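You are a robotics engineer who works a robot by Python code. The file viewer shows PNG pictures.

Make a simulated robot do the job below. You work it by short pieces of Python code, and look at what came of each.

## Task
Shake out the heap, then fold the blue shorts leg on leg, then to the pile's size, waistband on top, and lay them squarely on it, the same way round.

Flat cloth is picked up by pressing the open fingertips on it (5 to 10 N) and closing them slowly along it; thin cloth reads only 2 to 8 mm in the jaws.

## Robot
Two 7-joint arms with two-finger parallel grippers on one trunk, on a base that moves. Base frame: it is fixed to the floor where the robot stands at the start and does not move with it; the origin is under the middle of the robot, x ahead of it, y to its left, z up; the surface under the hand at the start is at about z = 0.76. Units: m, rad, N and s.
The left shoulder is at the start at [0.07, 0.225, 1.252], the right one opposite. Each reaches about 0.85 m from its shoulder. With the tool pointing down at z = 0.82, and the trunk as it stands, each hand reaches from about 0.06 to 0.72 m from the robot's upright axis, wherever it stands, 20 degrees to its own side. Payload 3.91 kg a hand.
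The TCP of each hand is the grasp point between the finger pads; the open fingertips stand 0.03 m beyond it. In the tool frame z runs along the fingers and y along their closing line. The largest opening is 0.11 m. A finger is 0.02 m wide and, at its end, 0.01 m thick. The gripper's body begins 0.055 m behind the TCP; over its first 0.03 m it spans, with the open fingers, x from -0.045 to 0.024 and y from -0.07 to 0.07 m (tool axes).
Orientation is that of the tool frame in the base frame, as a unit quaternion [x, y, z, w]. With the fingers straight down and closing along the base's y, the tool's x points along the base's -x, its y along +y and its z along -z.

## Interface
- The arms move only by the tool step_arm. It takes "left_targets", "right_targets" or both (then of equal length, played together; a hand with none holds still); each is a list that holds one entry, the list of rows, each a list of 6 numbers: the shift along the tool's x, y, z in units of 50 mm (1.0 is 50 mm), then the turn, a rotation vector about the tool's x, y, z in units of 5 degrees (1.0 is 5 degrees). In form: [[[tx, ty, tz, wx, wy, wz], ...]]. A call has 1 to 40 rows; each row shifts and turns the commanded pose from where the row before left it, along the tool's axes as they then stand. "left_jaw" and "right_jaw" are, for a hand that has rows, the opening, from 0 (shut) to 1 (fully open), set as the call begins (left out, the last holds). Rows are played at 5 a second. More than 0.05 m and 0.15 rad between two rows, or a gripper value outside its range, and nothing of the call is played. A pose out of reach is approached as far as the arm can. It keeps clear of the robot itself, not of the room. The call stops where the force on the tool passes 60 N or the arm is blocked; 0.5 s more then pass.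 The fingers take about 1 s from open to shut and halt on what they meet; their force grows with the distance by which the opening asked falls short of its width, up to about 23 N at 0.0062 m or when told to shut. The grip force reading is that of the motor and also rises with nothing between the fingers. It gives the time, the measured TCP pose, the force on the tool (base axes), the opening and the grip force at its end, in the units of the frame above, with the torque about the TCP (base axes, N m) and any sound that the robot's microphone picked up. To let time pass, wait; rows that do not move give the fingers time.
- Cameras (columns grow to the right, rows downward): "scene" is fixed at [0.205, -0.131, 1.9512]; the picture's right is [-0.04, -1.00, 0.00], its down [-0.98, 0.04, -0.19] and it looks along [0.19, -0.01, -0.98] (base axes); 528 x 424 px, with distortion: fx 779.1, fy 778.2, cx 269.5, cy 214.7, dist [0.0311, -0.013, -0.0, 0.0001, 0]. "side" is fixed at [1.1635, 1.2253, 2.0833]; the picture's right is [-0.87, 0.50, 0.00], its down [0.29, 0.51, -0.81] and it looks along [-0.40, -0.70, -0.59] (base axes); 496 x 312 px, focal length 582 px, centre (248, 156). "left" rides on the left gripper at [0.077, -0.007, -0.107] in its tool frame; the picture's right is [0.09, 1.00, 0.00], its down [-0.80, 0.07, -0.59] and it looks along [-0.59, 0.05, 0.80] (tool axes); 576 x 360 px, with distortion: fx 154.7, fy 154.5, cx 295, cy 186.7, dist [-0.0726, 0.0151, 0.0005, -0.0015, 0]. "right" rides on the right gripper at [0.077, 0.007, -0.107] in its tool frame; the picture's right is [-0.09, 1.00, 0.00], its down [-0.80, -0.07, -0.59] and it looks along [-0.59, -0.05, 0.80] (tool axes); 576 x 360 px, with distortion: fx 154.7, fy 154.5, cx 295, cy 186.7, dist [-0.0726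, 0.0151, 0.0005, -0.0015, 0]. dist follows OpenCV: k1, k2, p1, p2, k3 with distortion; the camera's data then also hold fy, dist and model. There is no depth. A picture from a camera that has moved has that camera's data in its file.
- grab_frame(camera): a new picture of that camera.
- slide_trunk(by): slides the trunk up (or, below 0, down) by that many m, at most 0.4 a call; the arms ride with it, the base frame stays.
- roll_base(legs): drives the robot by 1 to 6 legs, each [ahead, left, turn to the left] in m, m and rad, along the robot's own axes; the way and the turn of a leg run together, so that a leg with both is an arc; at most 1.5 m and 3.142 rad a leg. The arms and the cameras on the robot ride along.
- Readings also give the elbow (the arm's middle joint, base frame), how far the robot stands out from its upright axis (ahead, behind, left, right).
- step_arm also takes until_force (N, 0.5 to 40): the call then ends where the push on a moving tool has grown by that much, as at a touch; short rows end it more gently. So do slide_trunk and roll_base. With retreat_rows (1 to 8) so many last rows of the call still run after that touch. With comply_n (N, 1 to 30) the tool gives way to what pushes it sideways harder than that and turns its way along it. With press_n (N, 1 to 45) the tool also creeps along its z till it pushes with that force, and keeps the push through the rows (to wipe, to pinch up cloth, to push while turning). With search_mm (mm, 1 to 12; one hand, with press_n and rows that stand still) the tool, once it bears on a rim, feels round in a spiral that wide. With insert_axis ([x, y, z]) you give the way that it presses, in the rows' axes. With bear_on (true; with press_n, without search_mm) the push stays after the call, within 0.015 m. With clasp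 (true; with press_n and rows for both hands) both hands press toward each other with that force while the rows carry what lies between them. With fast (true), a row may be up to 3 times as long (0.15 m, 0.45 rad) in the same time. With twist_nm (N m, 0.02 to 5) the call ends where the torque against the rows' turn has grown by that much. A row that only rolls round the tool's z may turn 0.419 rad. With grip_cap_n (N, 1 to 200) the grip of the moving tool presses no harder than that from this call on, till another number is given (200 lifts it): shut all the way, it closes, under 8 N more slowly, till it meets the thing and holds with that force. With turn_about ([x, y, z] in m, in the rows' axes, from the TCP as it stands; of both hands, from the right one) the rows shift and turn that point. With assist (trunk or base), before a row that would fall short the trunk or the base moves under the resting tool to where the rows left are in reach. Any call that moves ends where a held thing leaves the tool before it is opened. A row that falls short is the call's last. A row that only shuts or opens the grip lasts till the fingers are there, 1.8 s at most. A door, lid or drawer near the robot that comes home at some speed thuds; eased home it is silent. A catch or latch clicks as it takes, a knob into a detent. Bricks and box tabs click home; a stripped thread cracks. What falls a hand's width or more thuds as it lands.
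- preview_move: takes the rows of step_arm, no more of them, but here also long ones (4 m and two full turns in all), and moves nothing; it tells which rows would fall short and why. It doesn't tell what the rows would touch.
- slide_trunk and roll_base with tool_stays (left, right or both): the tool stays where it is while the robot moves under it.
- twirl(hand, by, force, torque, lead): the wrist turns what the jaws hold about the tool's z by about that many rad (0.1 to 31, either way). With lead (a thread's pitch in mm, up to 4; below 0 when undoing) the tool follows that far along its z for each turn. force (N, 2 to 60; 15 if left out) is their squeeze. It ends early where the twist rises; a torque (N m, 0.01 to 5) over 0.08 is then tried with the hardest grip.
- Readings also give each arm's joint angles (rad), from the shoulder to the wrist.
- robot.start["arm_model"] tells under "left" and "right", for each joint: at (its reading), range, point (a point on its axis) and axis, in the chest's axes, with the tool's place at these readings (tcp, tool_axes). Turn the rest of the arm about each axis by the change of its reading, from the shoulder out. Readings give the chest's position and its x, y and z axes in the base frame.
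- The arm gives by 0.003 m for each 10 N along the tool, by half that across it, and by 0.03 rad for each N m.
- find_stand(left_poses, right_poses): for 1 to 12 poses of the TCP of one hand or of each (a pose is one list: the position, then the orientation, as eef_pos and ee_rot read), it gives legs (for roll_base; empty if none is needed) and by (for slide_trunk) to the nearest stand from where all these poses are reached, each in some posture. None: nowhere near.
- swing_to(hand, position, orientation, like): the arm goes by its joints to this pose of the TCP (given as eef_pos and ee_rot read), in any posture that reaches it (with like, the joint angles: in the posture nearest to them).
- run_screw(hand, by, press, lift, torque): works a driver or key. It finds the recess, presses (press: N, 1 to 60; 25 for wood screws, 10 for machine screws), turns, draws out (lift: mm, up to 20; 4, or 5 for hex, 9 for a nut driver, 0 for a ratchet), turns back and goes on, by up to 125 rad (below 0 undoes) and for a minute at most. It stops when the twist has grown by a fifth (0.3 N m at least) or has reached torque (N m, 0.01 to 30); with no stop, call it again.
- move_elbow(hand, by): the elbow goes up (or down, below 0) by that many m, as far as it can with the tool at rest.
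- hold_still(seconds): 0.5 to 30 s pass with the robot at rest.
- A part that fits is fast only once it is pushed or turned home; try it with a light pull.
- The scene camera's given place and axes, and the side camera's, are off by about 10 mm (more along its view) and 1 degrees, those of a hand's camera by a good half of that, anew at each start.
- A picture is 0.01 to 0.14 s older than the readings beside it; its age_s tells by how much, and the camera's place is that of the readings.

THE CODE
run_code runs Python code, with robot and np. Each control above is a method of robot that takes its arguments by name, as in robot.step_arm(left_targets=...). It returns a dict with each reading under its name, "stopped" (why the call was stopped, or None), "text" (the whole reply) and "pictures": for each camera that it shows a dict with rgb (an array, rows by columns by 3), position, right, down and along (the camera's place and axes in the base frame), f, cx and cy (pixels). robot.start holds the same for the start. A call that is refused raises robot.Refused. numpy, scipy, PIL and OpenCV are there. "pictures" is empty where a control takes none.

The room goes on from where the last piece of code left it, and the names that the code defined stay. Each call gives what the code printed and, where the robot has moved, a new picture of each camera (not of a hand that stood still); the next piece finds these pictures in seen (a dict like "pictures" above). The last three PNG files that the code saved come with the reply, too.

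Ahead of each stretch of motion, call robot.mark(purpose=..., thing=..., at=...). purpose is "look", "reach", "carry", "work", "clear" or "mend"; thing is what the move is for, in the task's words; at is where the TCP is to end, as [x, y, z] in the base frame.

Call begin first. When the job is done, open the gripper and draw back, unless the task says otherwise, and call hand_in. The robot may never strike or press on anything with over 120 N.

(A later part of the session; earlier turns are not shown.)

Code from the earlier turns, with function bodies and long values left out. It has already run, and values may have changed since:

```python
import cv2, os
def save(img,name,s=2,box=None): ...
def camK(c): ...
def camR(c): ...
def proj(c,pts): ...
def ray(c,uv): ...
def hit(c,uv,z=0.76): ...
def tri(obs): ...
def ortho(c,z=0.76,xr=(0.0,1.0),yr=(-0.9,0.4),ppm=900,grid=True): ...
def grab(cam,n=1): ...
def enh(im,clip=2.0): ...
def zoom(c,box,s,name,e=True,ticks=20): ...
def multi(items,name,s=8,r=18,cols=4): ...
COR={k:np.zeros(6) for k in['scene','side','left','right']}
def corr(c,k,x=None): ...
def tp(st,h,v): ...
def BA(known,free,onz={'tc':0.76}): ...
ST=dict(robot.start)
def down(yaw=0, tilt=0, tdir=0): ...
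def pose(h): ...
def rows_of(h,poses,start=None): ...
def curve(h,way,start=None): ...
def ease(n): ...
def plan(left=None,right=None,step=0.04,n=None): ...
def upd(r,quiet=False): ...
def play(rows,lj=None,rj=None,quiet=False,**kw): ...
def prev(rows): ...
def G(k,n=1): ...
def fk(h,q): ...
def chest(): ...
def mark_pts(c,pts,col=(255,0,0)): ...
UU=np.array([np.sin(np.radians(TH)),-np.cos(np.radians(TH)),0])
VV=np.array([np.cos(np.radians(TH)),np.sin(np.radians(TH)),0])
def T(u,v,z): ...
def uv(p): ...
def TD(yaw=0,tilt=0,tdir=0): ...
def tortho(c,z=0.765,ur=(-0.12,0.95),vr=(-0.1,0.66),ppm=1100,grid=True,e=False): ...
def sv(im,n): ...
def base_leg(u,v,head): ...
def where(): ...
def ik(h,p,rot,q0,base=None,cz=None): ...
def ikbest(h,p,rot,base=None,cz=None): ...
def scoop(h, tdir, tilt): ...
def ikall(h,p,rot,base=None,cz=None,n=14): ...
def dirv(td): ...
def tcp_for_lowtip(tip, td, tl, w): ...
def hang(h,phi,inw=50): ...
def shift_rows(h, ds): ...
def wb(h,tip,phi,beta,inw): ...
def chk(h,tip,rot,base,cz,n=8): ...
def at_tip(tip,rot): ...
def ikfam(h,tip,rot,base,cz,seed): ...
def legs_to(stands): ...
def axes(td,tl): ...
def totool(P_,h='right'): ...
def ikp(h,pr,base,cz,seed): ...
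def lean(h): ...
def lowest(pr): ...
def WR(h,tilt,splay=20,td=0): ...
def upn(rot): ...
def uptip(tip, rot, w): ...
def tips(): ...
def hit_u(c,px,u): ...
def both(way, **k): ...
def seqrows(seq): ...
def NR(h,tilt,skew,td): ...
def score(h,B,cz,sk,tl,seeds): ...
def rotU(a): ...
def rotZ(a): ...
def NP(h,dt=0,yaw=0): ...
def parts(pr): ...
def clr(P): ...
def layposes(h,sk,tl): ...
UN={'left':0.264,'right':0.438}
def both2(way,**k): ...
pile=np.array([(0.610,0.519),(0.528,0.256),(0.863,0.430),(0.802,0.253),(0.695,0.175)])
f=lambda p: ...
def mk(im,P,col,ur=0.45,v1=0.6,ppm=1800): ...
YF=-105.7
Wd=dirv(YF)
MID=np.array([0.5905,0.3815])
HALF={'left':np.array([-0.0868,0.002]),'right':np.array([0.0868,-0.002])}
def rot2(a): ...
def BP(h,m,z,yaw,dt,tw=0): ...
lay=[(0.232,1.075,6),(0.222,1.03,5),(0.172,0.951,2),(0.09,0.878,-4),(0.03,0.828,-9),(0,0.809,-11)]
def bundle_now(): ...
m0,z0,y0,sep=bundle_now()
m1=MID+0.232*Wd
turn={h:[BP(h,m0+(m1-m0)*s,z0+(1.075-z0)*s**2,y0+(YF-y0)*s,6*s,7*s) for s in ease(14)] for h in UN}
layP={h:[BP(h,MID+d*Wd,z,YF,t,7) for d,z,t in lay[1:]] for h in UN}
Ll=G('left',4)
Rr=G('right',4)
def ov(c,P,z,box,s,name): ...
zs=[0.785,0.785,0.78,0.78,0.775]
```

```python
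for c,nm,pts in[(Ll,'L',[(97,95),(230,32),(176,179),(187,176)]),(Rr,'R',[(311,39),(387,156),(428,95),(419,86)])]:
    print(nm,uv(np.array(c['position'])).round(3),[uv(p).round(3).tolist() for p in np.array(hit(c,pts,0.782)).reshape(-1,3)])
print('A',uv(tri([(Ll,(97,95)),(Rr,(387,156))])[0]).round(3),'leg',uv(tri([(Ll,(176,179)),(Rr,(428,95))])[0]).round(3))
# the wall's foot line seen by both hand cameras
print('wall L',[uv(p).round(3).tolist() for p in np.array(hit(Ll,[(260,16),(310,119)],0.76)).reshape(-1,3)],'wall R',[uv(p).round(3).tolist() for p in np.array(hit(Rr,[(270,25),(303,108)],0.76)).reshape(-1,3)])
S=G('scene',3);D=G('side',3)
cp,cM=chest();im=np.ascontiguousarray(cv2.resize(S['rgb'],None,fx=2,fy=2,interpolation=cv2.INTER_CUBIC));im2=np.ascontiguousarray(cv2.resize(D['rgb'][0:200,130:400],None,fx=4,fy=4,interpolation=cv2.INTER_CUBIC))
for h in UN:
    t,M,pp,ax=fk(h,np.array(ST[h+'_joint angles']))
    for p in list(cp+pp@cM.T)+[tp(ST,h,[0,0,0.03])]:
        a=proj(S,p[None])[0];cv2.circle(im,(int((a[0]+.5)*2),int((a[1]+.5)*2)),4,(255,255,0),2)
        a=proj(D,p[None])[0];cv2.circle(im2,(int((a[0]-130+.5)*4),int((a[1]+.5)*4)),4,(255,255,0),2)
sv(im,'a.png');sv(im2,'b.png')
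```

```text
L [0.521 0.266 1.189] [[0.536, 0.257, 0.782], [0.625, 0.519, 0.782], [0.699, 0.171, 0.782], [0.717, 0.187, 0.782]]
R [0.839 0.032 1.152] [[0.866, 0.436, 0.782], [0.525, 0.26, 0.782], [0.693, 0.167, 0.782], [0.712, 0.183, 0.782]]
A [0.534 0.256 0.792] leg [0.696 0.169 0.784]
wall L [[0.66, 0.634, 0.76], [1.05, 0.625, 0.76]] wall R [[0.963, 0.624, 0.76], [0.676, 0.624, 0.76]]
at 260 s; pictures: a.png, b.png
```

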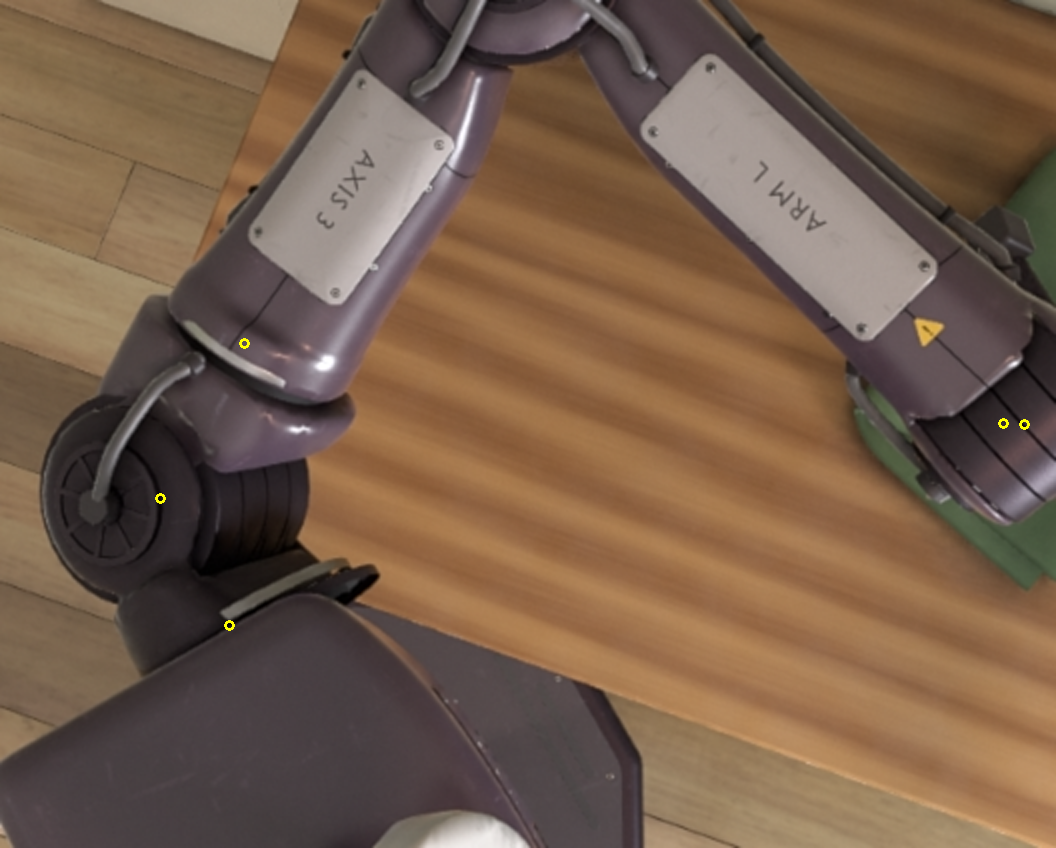

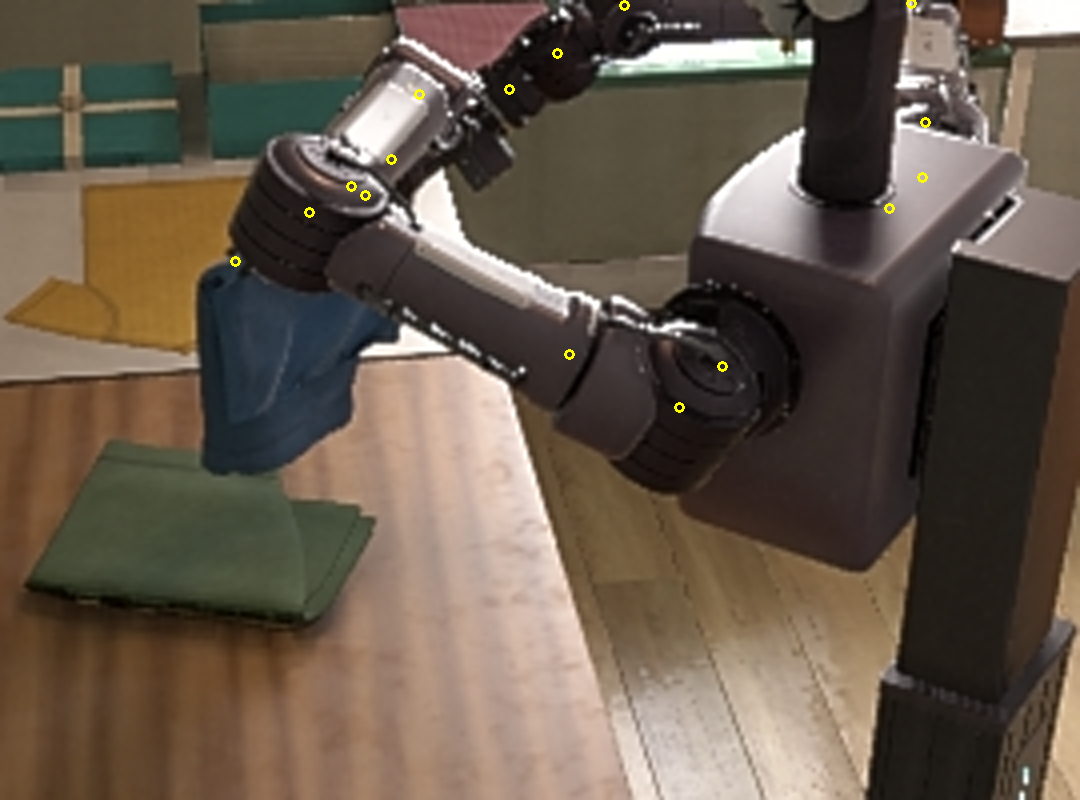

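```python
MID=np.array([0.5935,0.3815]);m1=MID+0.228*Wd
turn={h:[BP(h,m0+(m1-m0)*s,z0+(1.072-z0)*s**2,y0+(YF-y0)*s,6*s,7*s) for s in ease(13)] for h in UN}
rows={h:rows_of(h,turn[h]) for h in UN}
pv=prev(rows)
if 'every row' in pv['text']:
    play(rows);tips()
robot.hold_still(1.0)
Ll=G('left',2);Rr=G('right',2);D=G('side',3)
ov(Ll,pile,zs,(20,60,340,260),3.4,'a.png');ov(Rr,pile,zs,(250,0,530,230),3.8,'b.png');zoom(D,(110,20,260,170),6,'c.png')
```

```text
every row is in reach
t 263.6 stopped None
  left [0.442, -0.7138, 1.0881] F [-1.5, 0.3, 0.9] w 0.0073 gf 20.8 q [1.723, 0.138, -1.951, 0.648, -0.377, 0.538, 0.054]
  right [0.2909, -0.6036, 1.0859] F [-3.1, 0.3, -3.1] w 0.0078 gf 22.9 q [1.957, 0.288, -1.895, 1.665, -1.412, -0.688, 1.943]
left upper [0.8412 0.4037 1.0745] lower [0.8372 0.4043 1.0684] F uvz [ 0.3 -1.5  0.9]
right upper [0.7902 0.2385 1.0738] lower [0.7859 0.2382 1.0673] F uvz [ 0.8 -3.  -3.1]
Traceback (most recent call last):
  File "code107", line 7, in <module>
    robot.hold_still(1.0)
    ~~~~~~~~~~~~~~~~^^^^^
TypeError: Robot.__getattr__.<locals>.call() takes 0 positional arguments but 1 was given
at 264 s; pictures: scene, right, left, side
```

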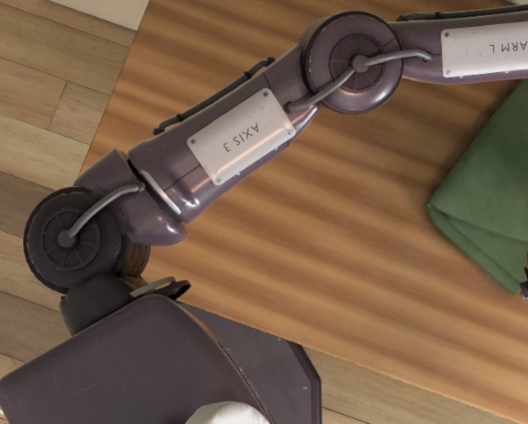

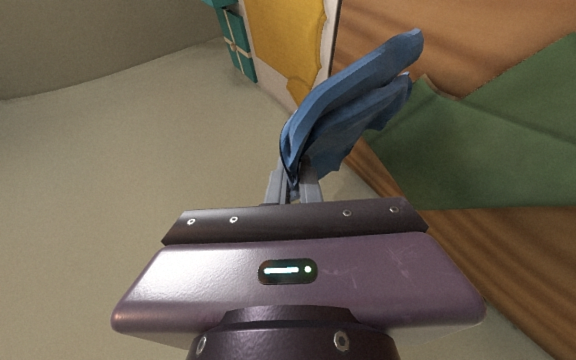

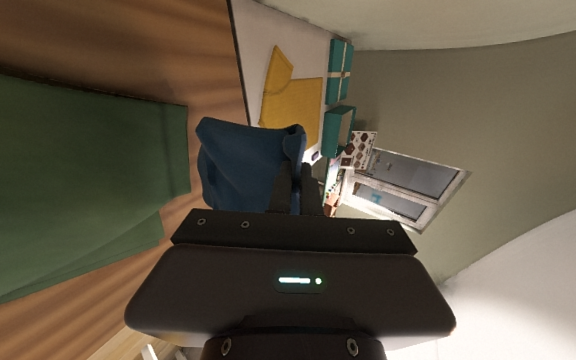

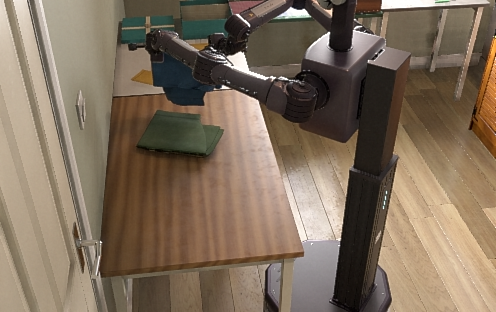

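```python
Ll=G('left',3);Rr=G('right',3);D=G('side',5)
ov(Ll,pile,zs,(100,70,340,260),4.4,'a.png');ov(Rr,pile,zs,(260,10,480,220),4.6,'b.png');zoom(D,(120,25,250,165),7,'c.png')
```

```text
at 264 s; pictures: a.png, b.png, c.png
```

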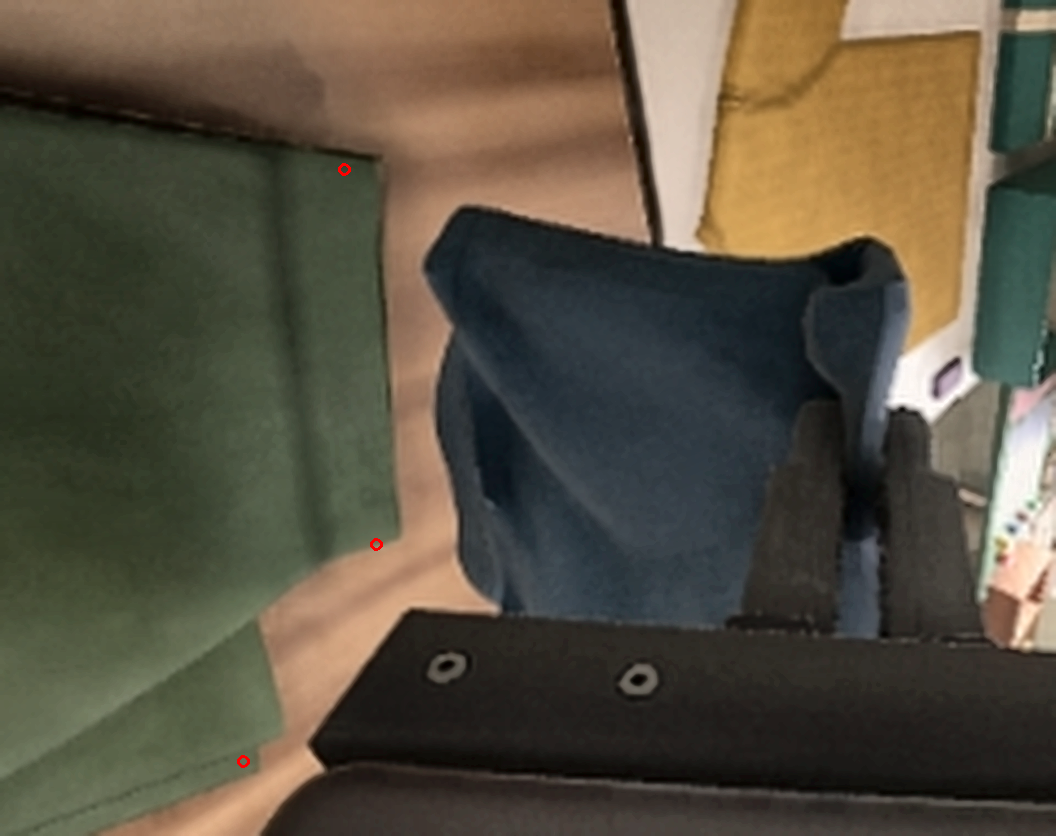

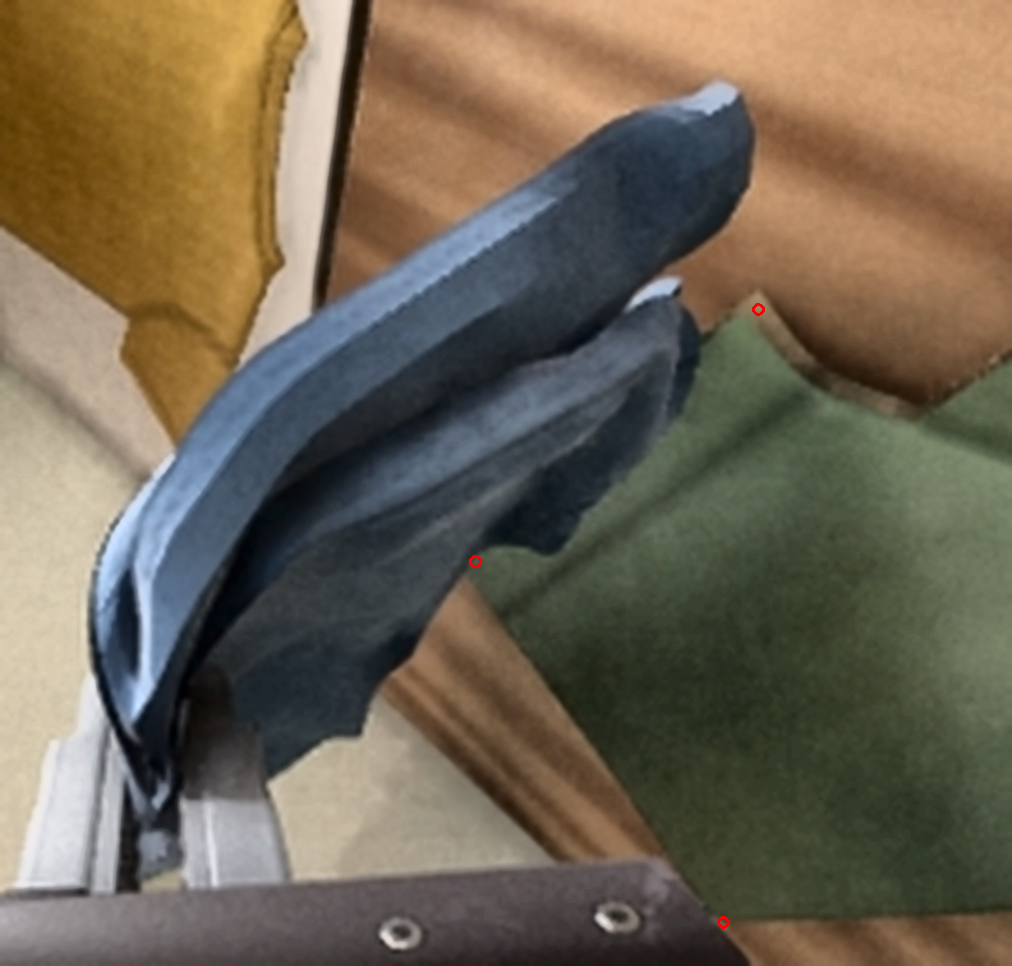

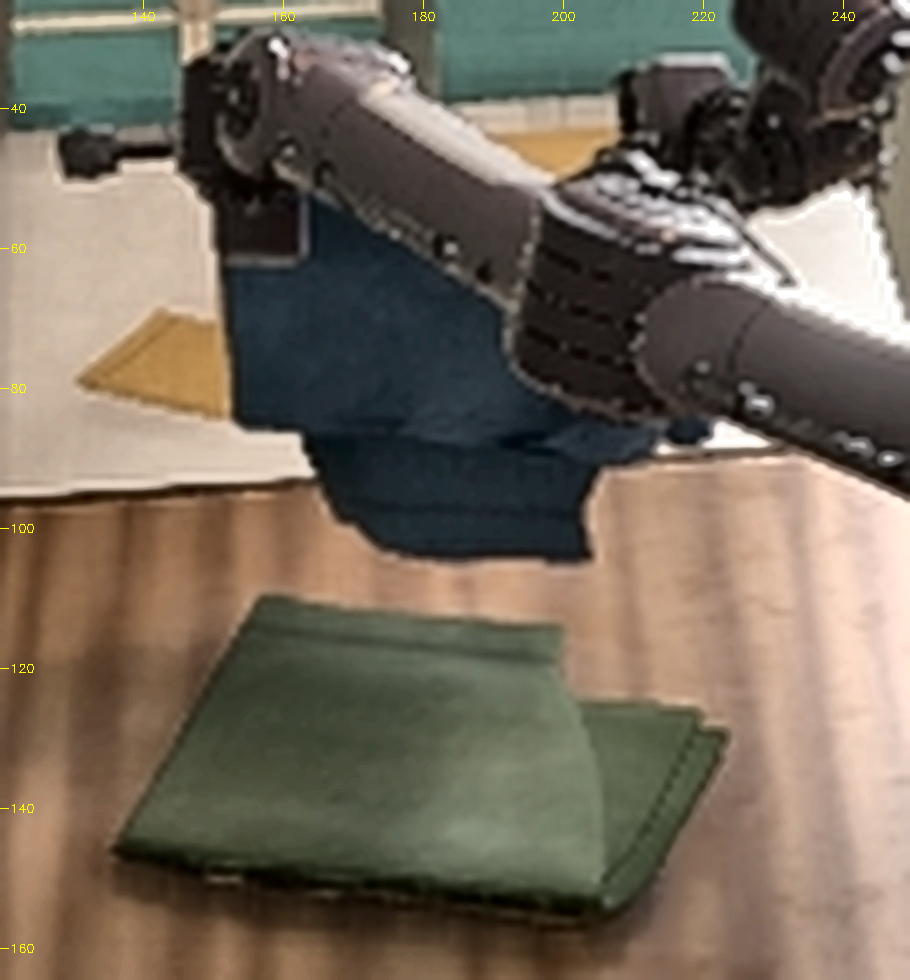

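```python
Nn=rot2(YF)@np.array([1.,0])   # to the right of w
def wn(p):
    p=np.array(p);d=p[:2]-MID;return np.round([d@Wd,d@Nn,p[2]],3)
print('pile',[wn(np.r_[p,0.78]).tolist() for p in pile])
r=tri([(D,(204,105)),(Rr,(417,29))]);print('wb right',wn(uv(r[0])),r[1])
r=tri([(D,(153,85)),(Ll,(204,118))]);print('hem left',wn(uv(r[0])),r[1])
r=tri([(D,(220,87)),(Rr,(407,71))]);print('hem right',wn(uv(r[0])),r[1])
def hit_w(c,px,d):
    v=ray(c,[px])[0];o=np.array(c['position']);W3=Wd[0]*UU+Wd[1]*VV
    t=(d-wn(uv(o))[0])/(v@W3);return wn(uv(o+t*v))
for px in[(168,99),(175,103),(185,104),(163,87)]:print(px,[hit_w(D,px,d).tolist() for d in(0.24,0.27,0.30)])
for px in[(199,160),(204,195),(212,206)]:print('L',px,[hit_w(Ll,px,d).tolist() for d in(0.24,0.26,0.28)])
print([wn(uv(tp(ST,h,[0,0,0.03]))) for h in UN])
```

```text
pile [[-0.021, -0.137, 0.78], [-0.029, 0.139, 0.78], [0.246, -0.12, 0.78], [0.235, 0.067, 0.78], [0.154, 0.171, 0.78]]
wb right [0.296 0.088 0.792] [array([3.6, 1.6]), array([-10.8,  12. ])]
hem left [ 0.219 -0.117  0.924] [array([-0.1,  0.1]), array([0.2, 0.3])]
hem right [0.227 0.148 0.935] [array([-2. , -1.3]), array([10.8, -8.7])]
(168, 99) [[0.24, -0.065, 0.85], [0.27, -0.074, 0.832], [0.3, -0.082, 0.814]]
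(175, 103) [[0.24, -0.037, 0.833], [0.27, -0.045, 0.815], [0.3, -0.053, 0.796]]
(185, 104) [[0.24, 0.005, 0.832], [0.27, -0.003, 0.813], [0.3, -0.01, 0.794]]
(163, 87) [[0.24, -0.082, 0.906], [0.27, -0.09, 0.888], [0.3, -0.099, 0.871]]
L (199, 160) [[0.24, -0.035, 0.857], [0.26, -0.021, 0.817], [0.28, -0.007, 0.776]]
L (204, 195) [[0.24, 0.039, 0.861], [0.26, 0.064, 0.821], [0.28, 0.089, 0.781]]
L (212, 206) [[0.24, 0.053, 0.888], [0.26, 0.08, 0.851], [0.28, 0.107, 0.815]]
[array([ 0.23 , -0.088,  1.071]), array([0.226, 0.085, 1.071])]
at 264 s; pictures: none, as the robot has not moved
```

```python
from scipy.interpolate import PchipInterpolator as PI
def layrows(way,n):
    way=np.array(way,float);s=np.r_[0,np.cumsum(np.hypot(*np.diff(way[:,:2],axis=0).T))];f=PI(s/s[-1],way)
    return {h:rows_of(h,[BP(h,MID+f(x)[0]*Wd+f(x)[3]*Nn,f(x)[1],YF,f(x)[2],7) for x in ease(n)]) for h in UN}
robot.mark(purpose='carry',thing='folded blue shorts onto the pile',at=BP('left',MID,0.809,YF,-11,7)[0].tolist())
rows=layrows([(0.228,1.072,6,0),(0.213,1.04,6,-0.004),(0.192,0.992,5,-0.004),(0.163,0.947,3,-0.003),(0.102,0.892,0,-0.002)],13)
pv=prev(rows)
if 'every row' in pv['text']:
    play(rows);tips()
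Ll=G('left',3);Rr=G('right',3);D=G('side',5)
ov(Ll,pile,zs,(60,30,360,260),3.6,'a.png');ov(Rr,pile,zs,(230,0,500,230),4,'b.png');zoom(D,(120,55,250,175),7,'c.png')
```

```text
every row is in reach
t 268.2 stopped None
  left [0.5184, -0.6142, 0.9113] F [-1.0, 0.2, 2.5] w 0.0073 gf 20.2 q [1.531, 0.442, -2.044, 0.932, -0.225, 0.428, -0.091]
  right [0.366, -0.5039, 0.9096] F [-2.2, 1.1, -4.3] w 0.0078 gf 23.0 q [1.672, -0.134, -2.103, 1.422, -1.312, -0.761, 2.274]
left upper [0.7191 0.4389 0.8949] lower [0.7145 0.4396 0.8893] F uvz [ 0.2 -1.   2.5]
right upper [0.6687 0.2728 0.8955] lower [0.6636 0.2727 0.8895] F uvz [-0.2 -2.4 -4.3]
at 268 s; pictures: scene, right, left, side, a.png, b.png, c.png
```

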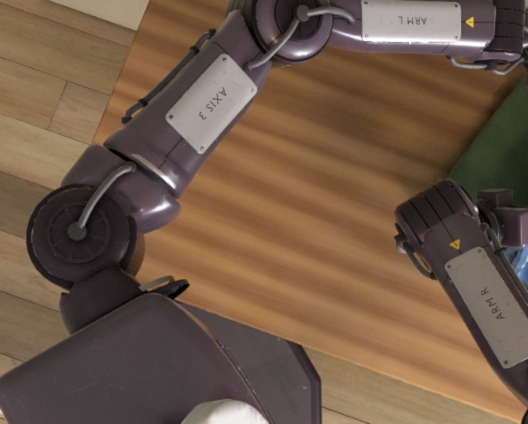

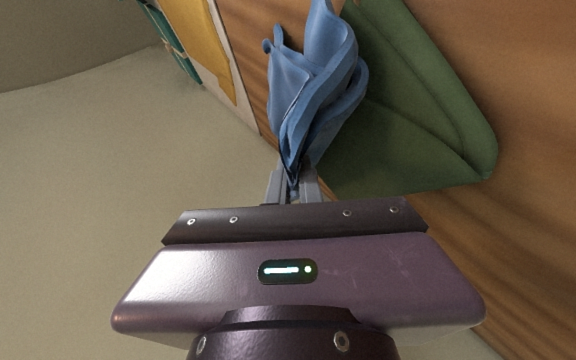

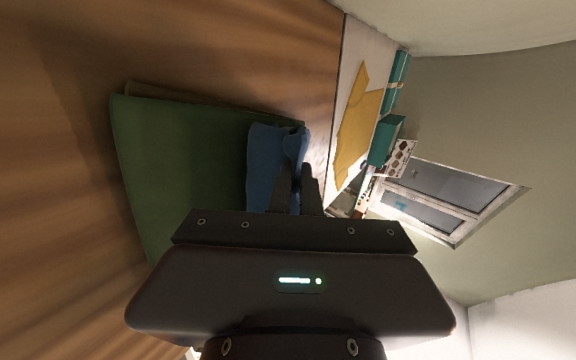

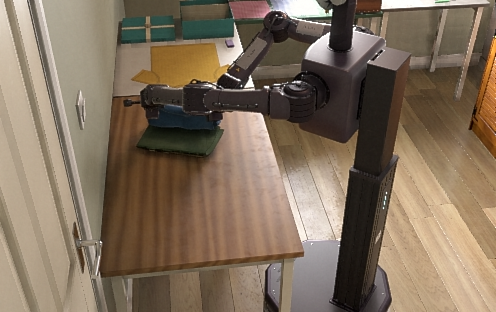

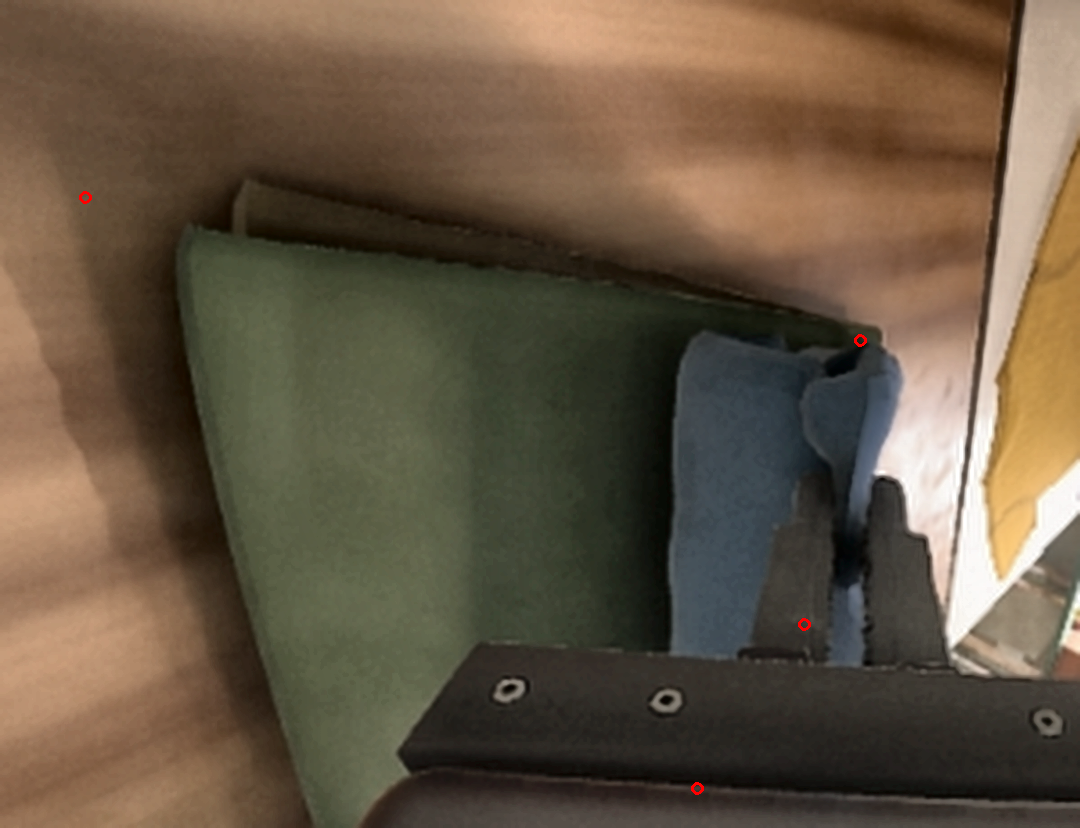

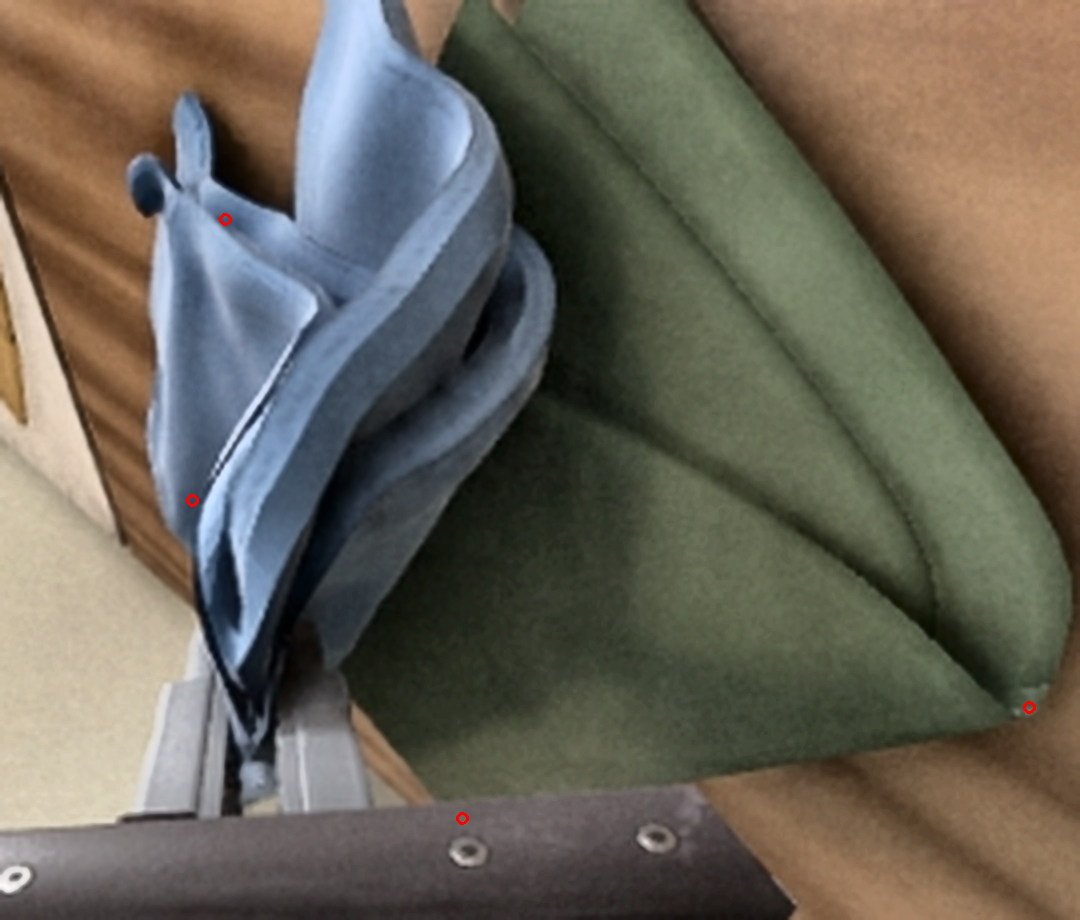

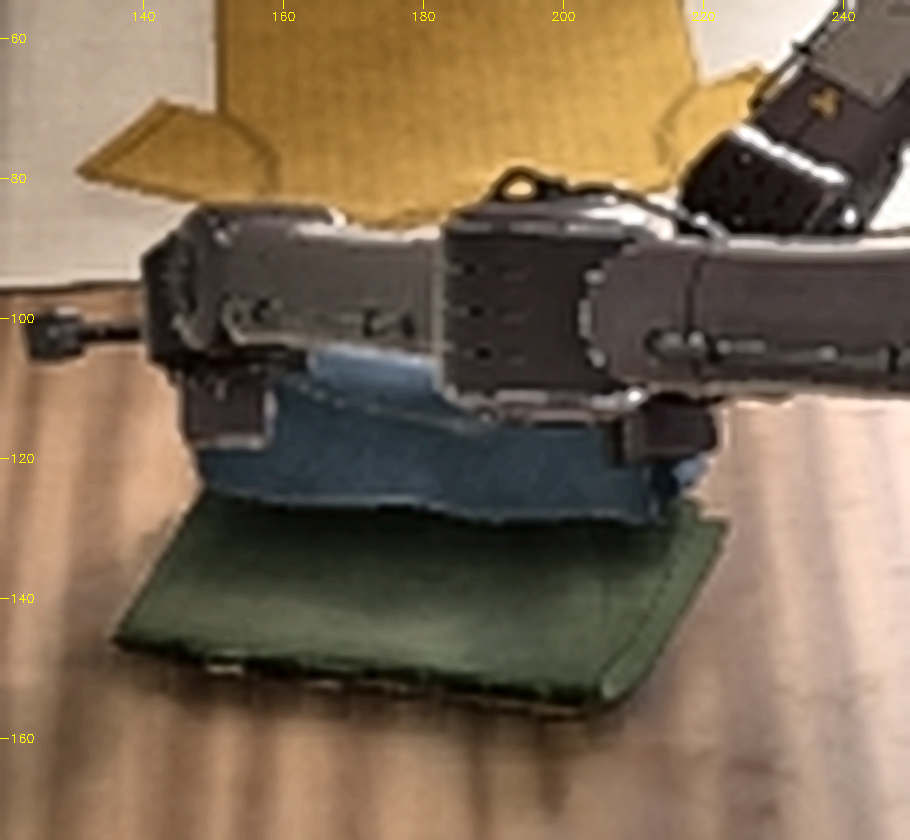

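```python
print({k:(v if k!='rgb' else None) for k,v in Ll.items()});print(COR)
print('L cam',wn(uv(Ll['position'])),'R cam',wn(uv(Rr['position'])))
for z in(0.775,0.785):
    print('L',z,[wn(uv(p)).tolist() for p in np.array(hit(Ll,[(112,94),(109,105),(125,190),(146,259),(304,121),(200,106)],z)).reshape(-1,3)])
    print('R',z,[wn(uv(p)).tolist() for p in np.array(hit(Rr,[(487,178),(400,193),(498,145)],z)).reshape(-1,3)])
    print('D',z,[wn(uv(p)).tolist() for p in np.array(hit(D,[(135.5,146),(170,150),(205,154)],z)).reshape(-1,3)])
r=tri([(D,(135.5,146)),(Ll,(112,94))]);print(wn(uv(r[0])),r[1])
sv(tortho(Ll,0.783,(0.45,0.95),(0.15,0.65),1700,e=True),'a.png')
```

```text
{'position': array([ 0.62588922, -0.56652081,  0.98204658]), 'right': array([-0.24080929, -0.59235628,  0.76884649]), 'down': array([-0.55595754,  0.73350649,  0.390998  ]), 'along': array([-0.79556401, -0.33329006, -0.50596012]), 'f': 154.7, 'cx': 295.0, 'cy': 186.7, 'fy': 154.5, 'dist': array([-0.0726,  0.0151,  0.0005, -0.0015,  0.    ]), 'model': 'radial', 'age_s': 0.042, 'rgb': None}
{'scene': array([-0.00045172,  0.00480039, -0.00270058,  0.02129716, -0.01046598,
        0.0081059 ]), 'side': array([-2.23632889e-04, -2.26181746e-03,  7.80775820e-05,  4.87271585e-03,
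       -2.37672000e-03,  1.65263224e-03]), 'left': array([ 0.00037846,  0.00129522, -0.00465   ,  0.00048549,  0.0023152 ,
       -0.00439841]), 'right': array([ 0.0012286 ,  0.00560801, -0.00290384,  0.00445826, -0.00494667,
        0.00058589])}
L cam [-0.022 -0.141  0.982] R cam [0.067 0.235 0.945]
L 0.775 [[-0.009, -0.133, 0.775], [-0.012, -0.124, 0.775], [-0.02, -0.045, 0.775], [-0.025, 0.056, 0.775], [0.271, -0.127, 0.775], [0.061, -0.131, 0.775]]
R 0.775 [[-0.037, 0.132, 0.775], [-0.031, 0.029, 0.775], [-0.009, 0.153, 0.775]]
D 0.775 [[0.001, -0.144, 0.775], [-0.009, -0.005, 0.775], [-0.018, 0.133, 0.775]]
L 0.785 [[-0.009, -0.133, 0.785], [-0.013, -0.125, 0.785], [-0.02, -0.05, 0.785], [-0.025, 0.046, 0.785], [0.257, -0.127, 0.785], [0.057, -0.132, 0.785]]
R 0.785 [[-0.031, 0.138, 0.785], [-0.026, 0.041, 0.785], [-0.004, 0.158, 0.785]]
D 0.785 [[-0.013, -0.139, 0.785], [-0.022, -0.001, 0.785], [-0.031, 0.136, 0.785]]
[-0.01  -0.136  0.784] [array([ 0.8, -0.2]), array([-3.9, -4.7])]
at 268 s; pictures: a.png
```

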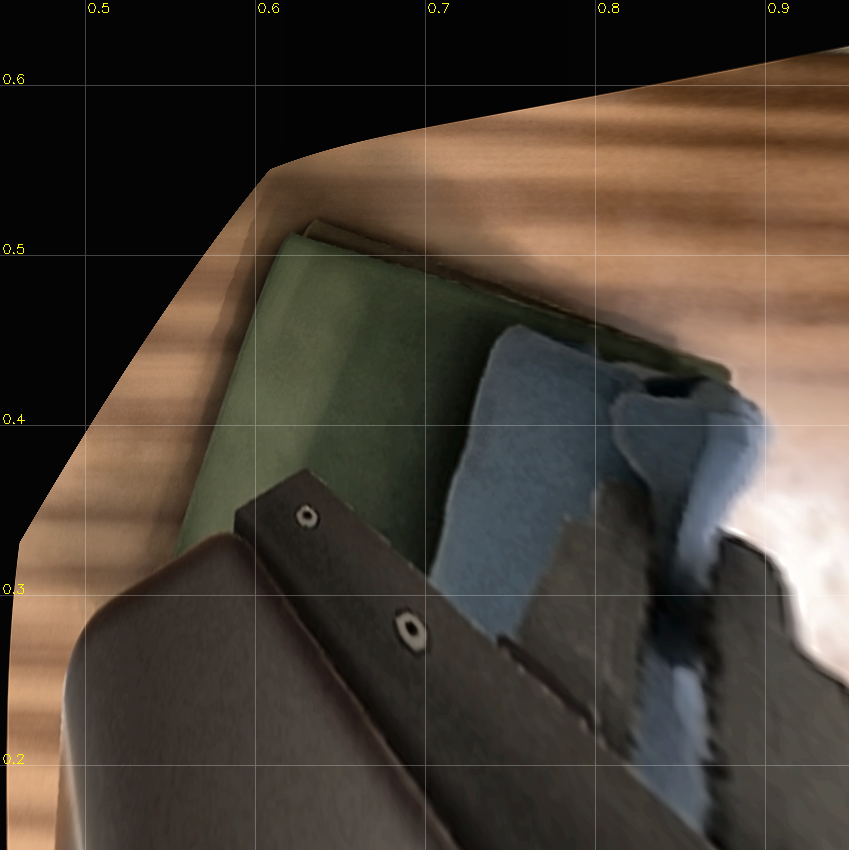

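```python
def layrows(way,n):
    way=np.array(way,float);s=np.r_[0,np.cumsum(np.hypot(*np.diff(way[:,:2],axis=0).T))];f=PI(s/s[-1],way)
    return {h:rows_of(h,[BP(h,MID+f(x)[0]*Wd+f(x)[3]*Nn,f(x)[1],f(x)[4],f(x)[2],7) for x in ease(n)]) for h in UN}
rows=layrows([(0.102,0.892,0,-0.002,YF),(0.048,0.848,-3,-0.002,-106.4),(0.015,0.822,-6,-0.002,-107),(0.002,0.810,-7,-0.002,-107.2)],9)
for h in UN:
    b,c=parts(BP(h,MID,0.810,-107.2,-7,7));print(h,'body minz',b[:,2].min().round(3),'cam minz',c[:,2].min().round(3),'max v',c[:,1].max().round(3))
pv=prev(rows)
if 'every row' in pv['text']:
    play(rows);tips()
Ll=G('left',3);Rr=G('right',3);D=G('side',5);S=G('scene',3)
zoom(Ll,(120,30,420,260),3.6,'a.png');zoom(Rr,(130,0,430,230),3.6,'b.png');zoom(D,(110,75,250,195),7,'c.png')
```

```text
left body minz 0.82 cam minz 0.881 max v 0.572
right body minz 0.804 cam minz 0.827 max v 0.191
every row is in reach
t 270.6 stopped None
  left [0.5752, -0.5398, 0.8328] F [-0.5, -0.3, 1.5] w 0.0073 gf 21.3 q [1.466, 0.552, -2.14, 0.946, -0.213, 0.469, -0.208]
  right [0.4261, -0.4254, 0.8286] F [-2.5, -0.9, -1.4] w 0.008 gf 22.7 q [1.283, -0.295, -1.911, 1.066, -1.23, -1.031, 2.077]
left upper [0.6269 0.4648 0.8133] lower [0.6216 0.4657 0.8084] F uvz [ 0.5 -0.4  1.5]
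right upper [0.5727 0.3002 0.8129] lower [0.567  0.3004 0.8073] F uvz [ 1.7 -2.  -1.4]
at 271 s; pictures: scene, right, left, side, a.png, b.png, c.png
```

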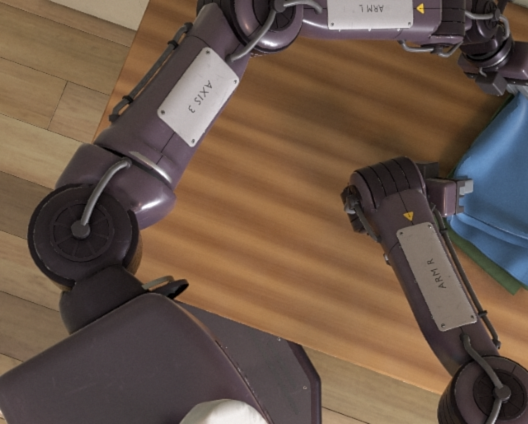

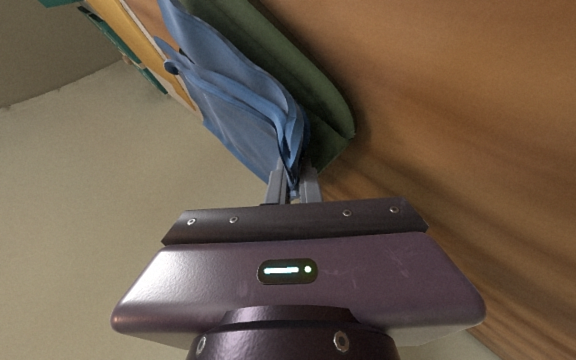

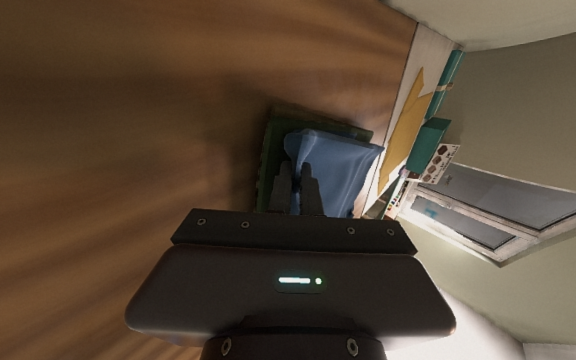

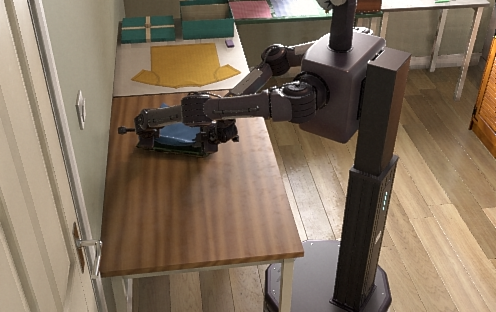

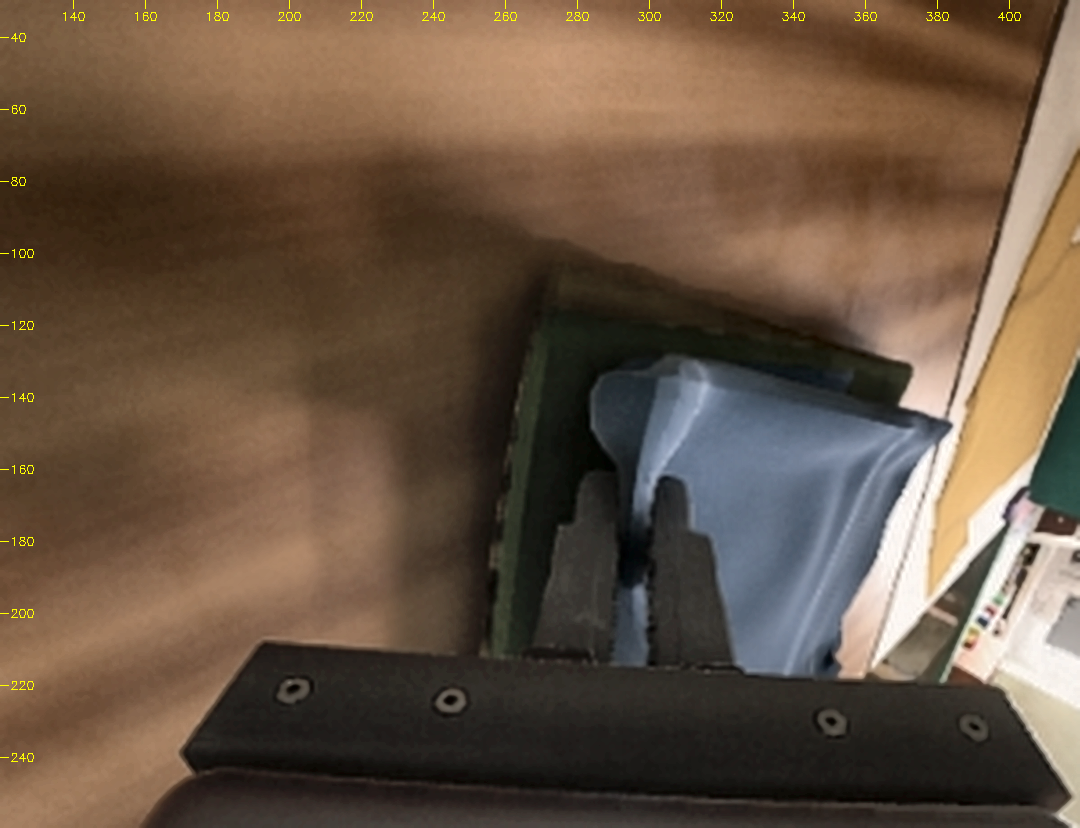

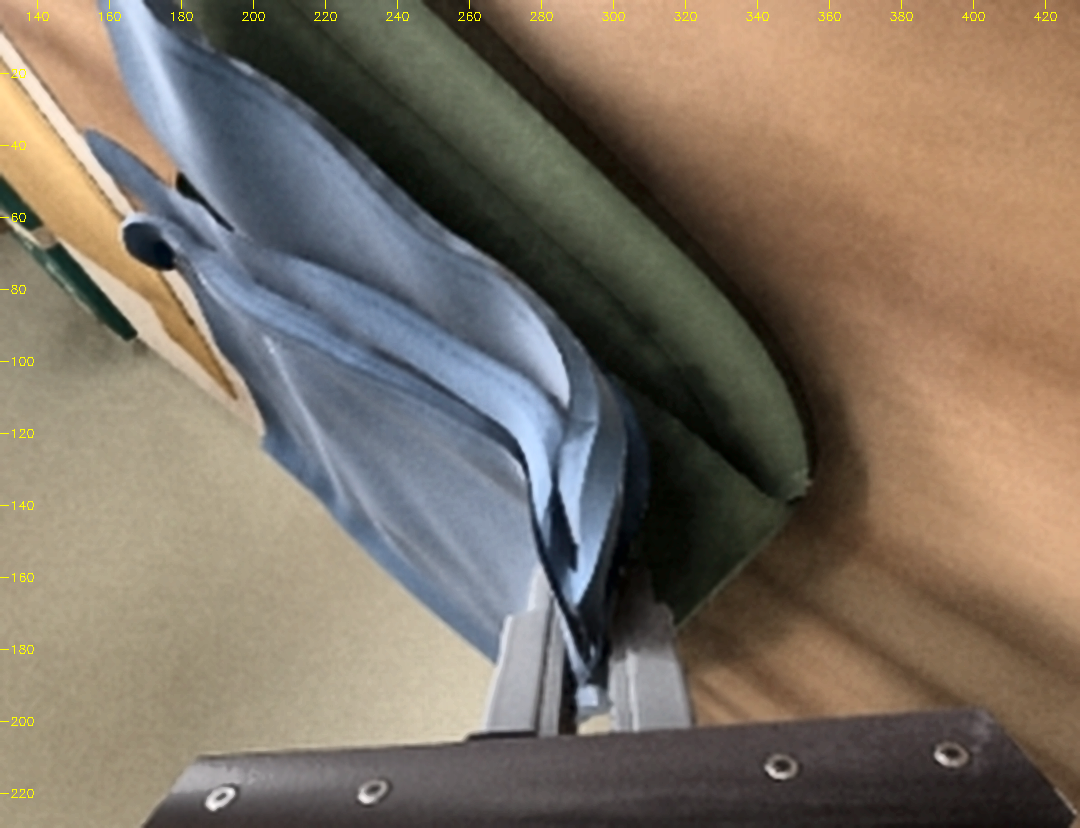

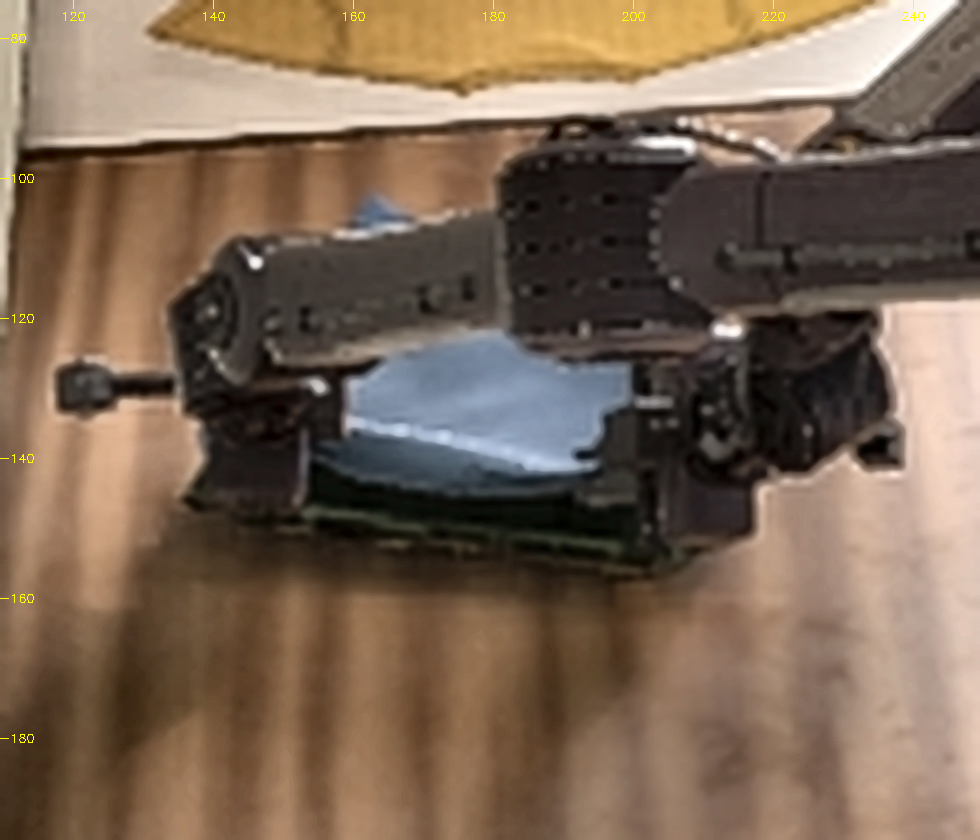

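```python
r=tri([(D,(163,102)),(Ll,(383,148))]);print('wb left',wn(uv(r[0])),r[1])
r=tri([(Rr,(203,122)),(Ll,(383,148))]);print('wb left RL',wn(uv(r[0])),r[1])
r=tri([(Rr,(171,67)),(Ll,(351,214))]);print('wb right curl',wn(uv(r[0])),r[1])
for z in(0.79,0.80,0.81):
    print(z,'R',[wn(uv(p)).tolist() for p in np.array(hit(Rr,[(154,38),(179,48)],z)).reshape(-1,3)],'L',[wn(uv(p)).tolist() for p in np.array(hit(Ll,[(383,148),(356,133),(373,131),(312,130)],z)).reshape(-1,3)])
sv(tortho(S,0.795,(0.45,0.85),(0.1,0.6),1800,e=True),'a.png')
sv(tortho(Ll,0.80,(0.5,1.0),(0.15,0.6),1800,e=True),'b.png')
```

```text
wb left [ 0.273 -0.098  0.814] [array([-0., -0.]), array([-0.1,  0. ])]
wb left RL [ 0.263 -0.099  0.814] [array([-1. ,  0.4]), array([-1.1, -0.4])]
wb right curl [0.222 0.062 0.814] [array([-2.1,  0.6]), array([-1.1, -0.6])]
0.79 R [[0.302, 0.051, 0.79], [0.214, 0.08, 0.79]] L [[0.364, -0.087, 0.79], [0.169, -0.122, 0.79], [0.247, -0.128, 0.79], [0.048, -0.123, 0.79]]
0.8 R [[0.257, 0.076, 0.8], [0.181, 0.101, 0.8]] L [[0.327, -0.091, 0.8], [0.147, -0.124, 0.8], [0.219, -0.13, 0.8], [0.036, -0.125, 0.8]]
0.81 R [[0.212, 0.1, 0.81], [0.148, 0.121, 0.81]] L [[0.29, -0.096, 0.81], [0.126, -0.126, 0.81], [0.191, -0.131, 0.81], [0.023, -0.127, 0.81]]
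at 271 s; pictures: a.png, b.png
```

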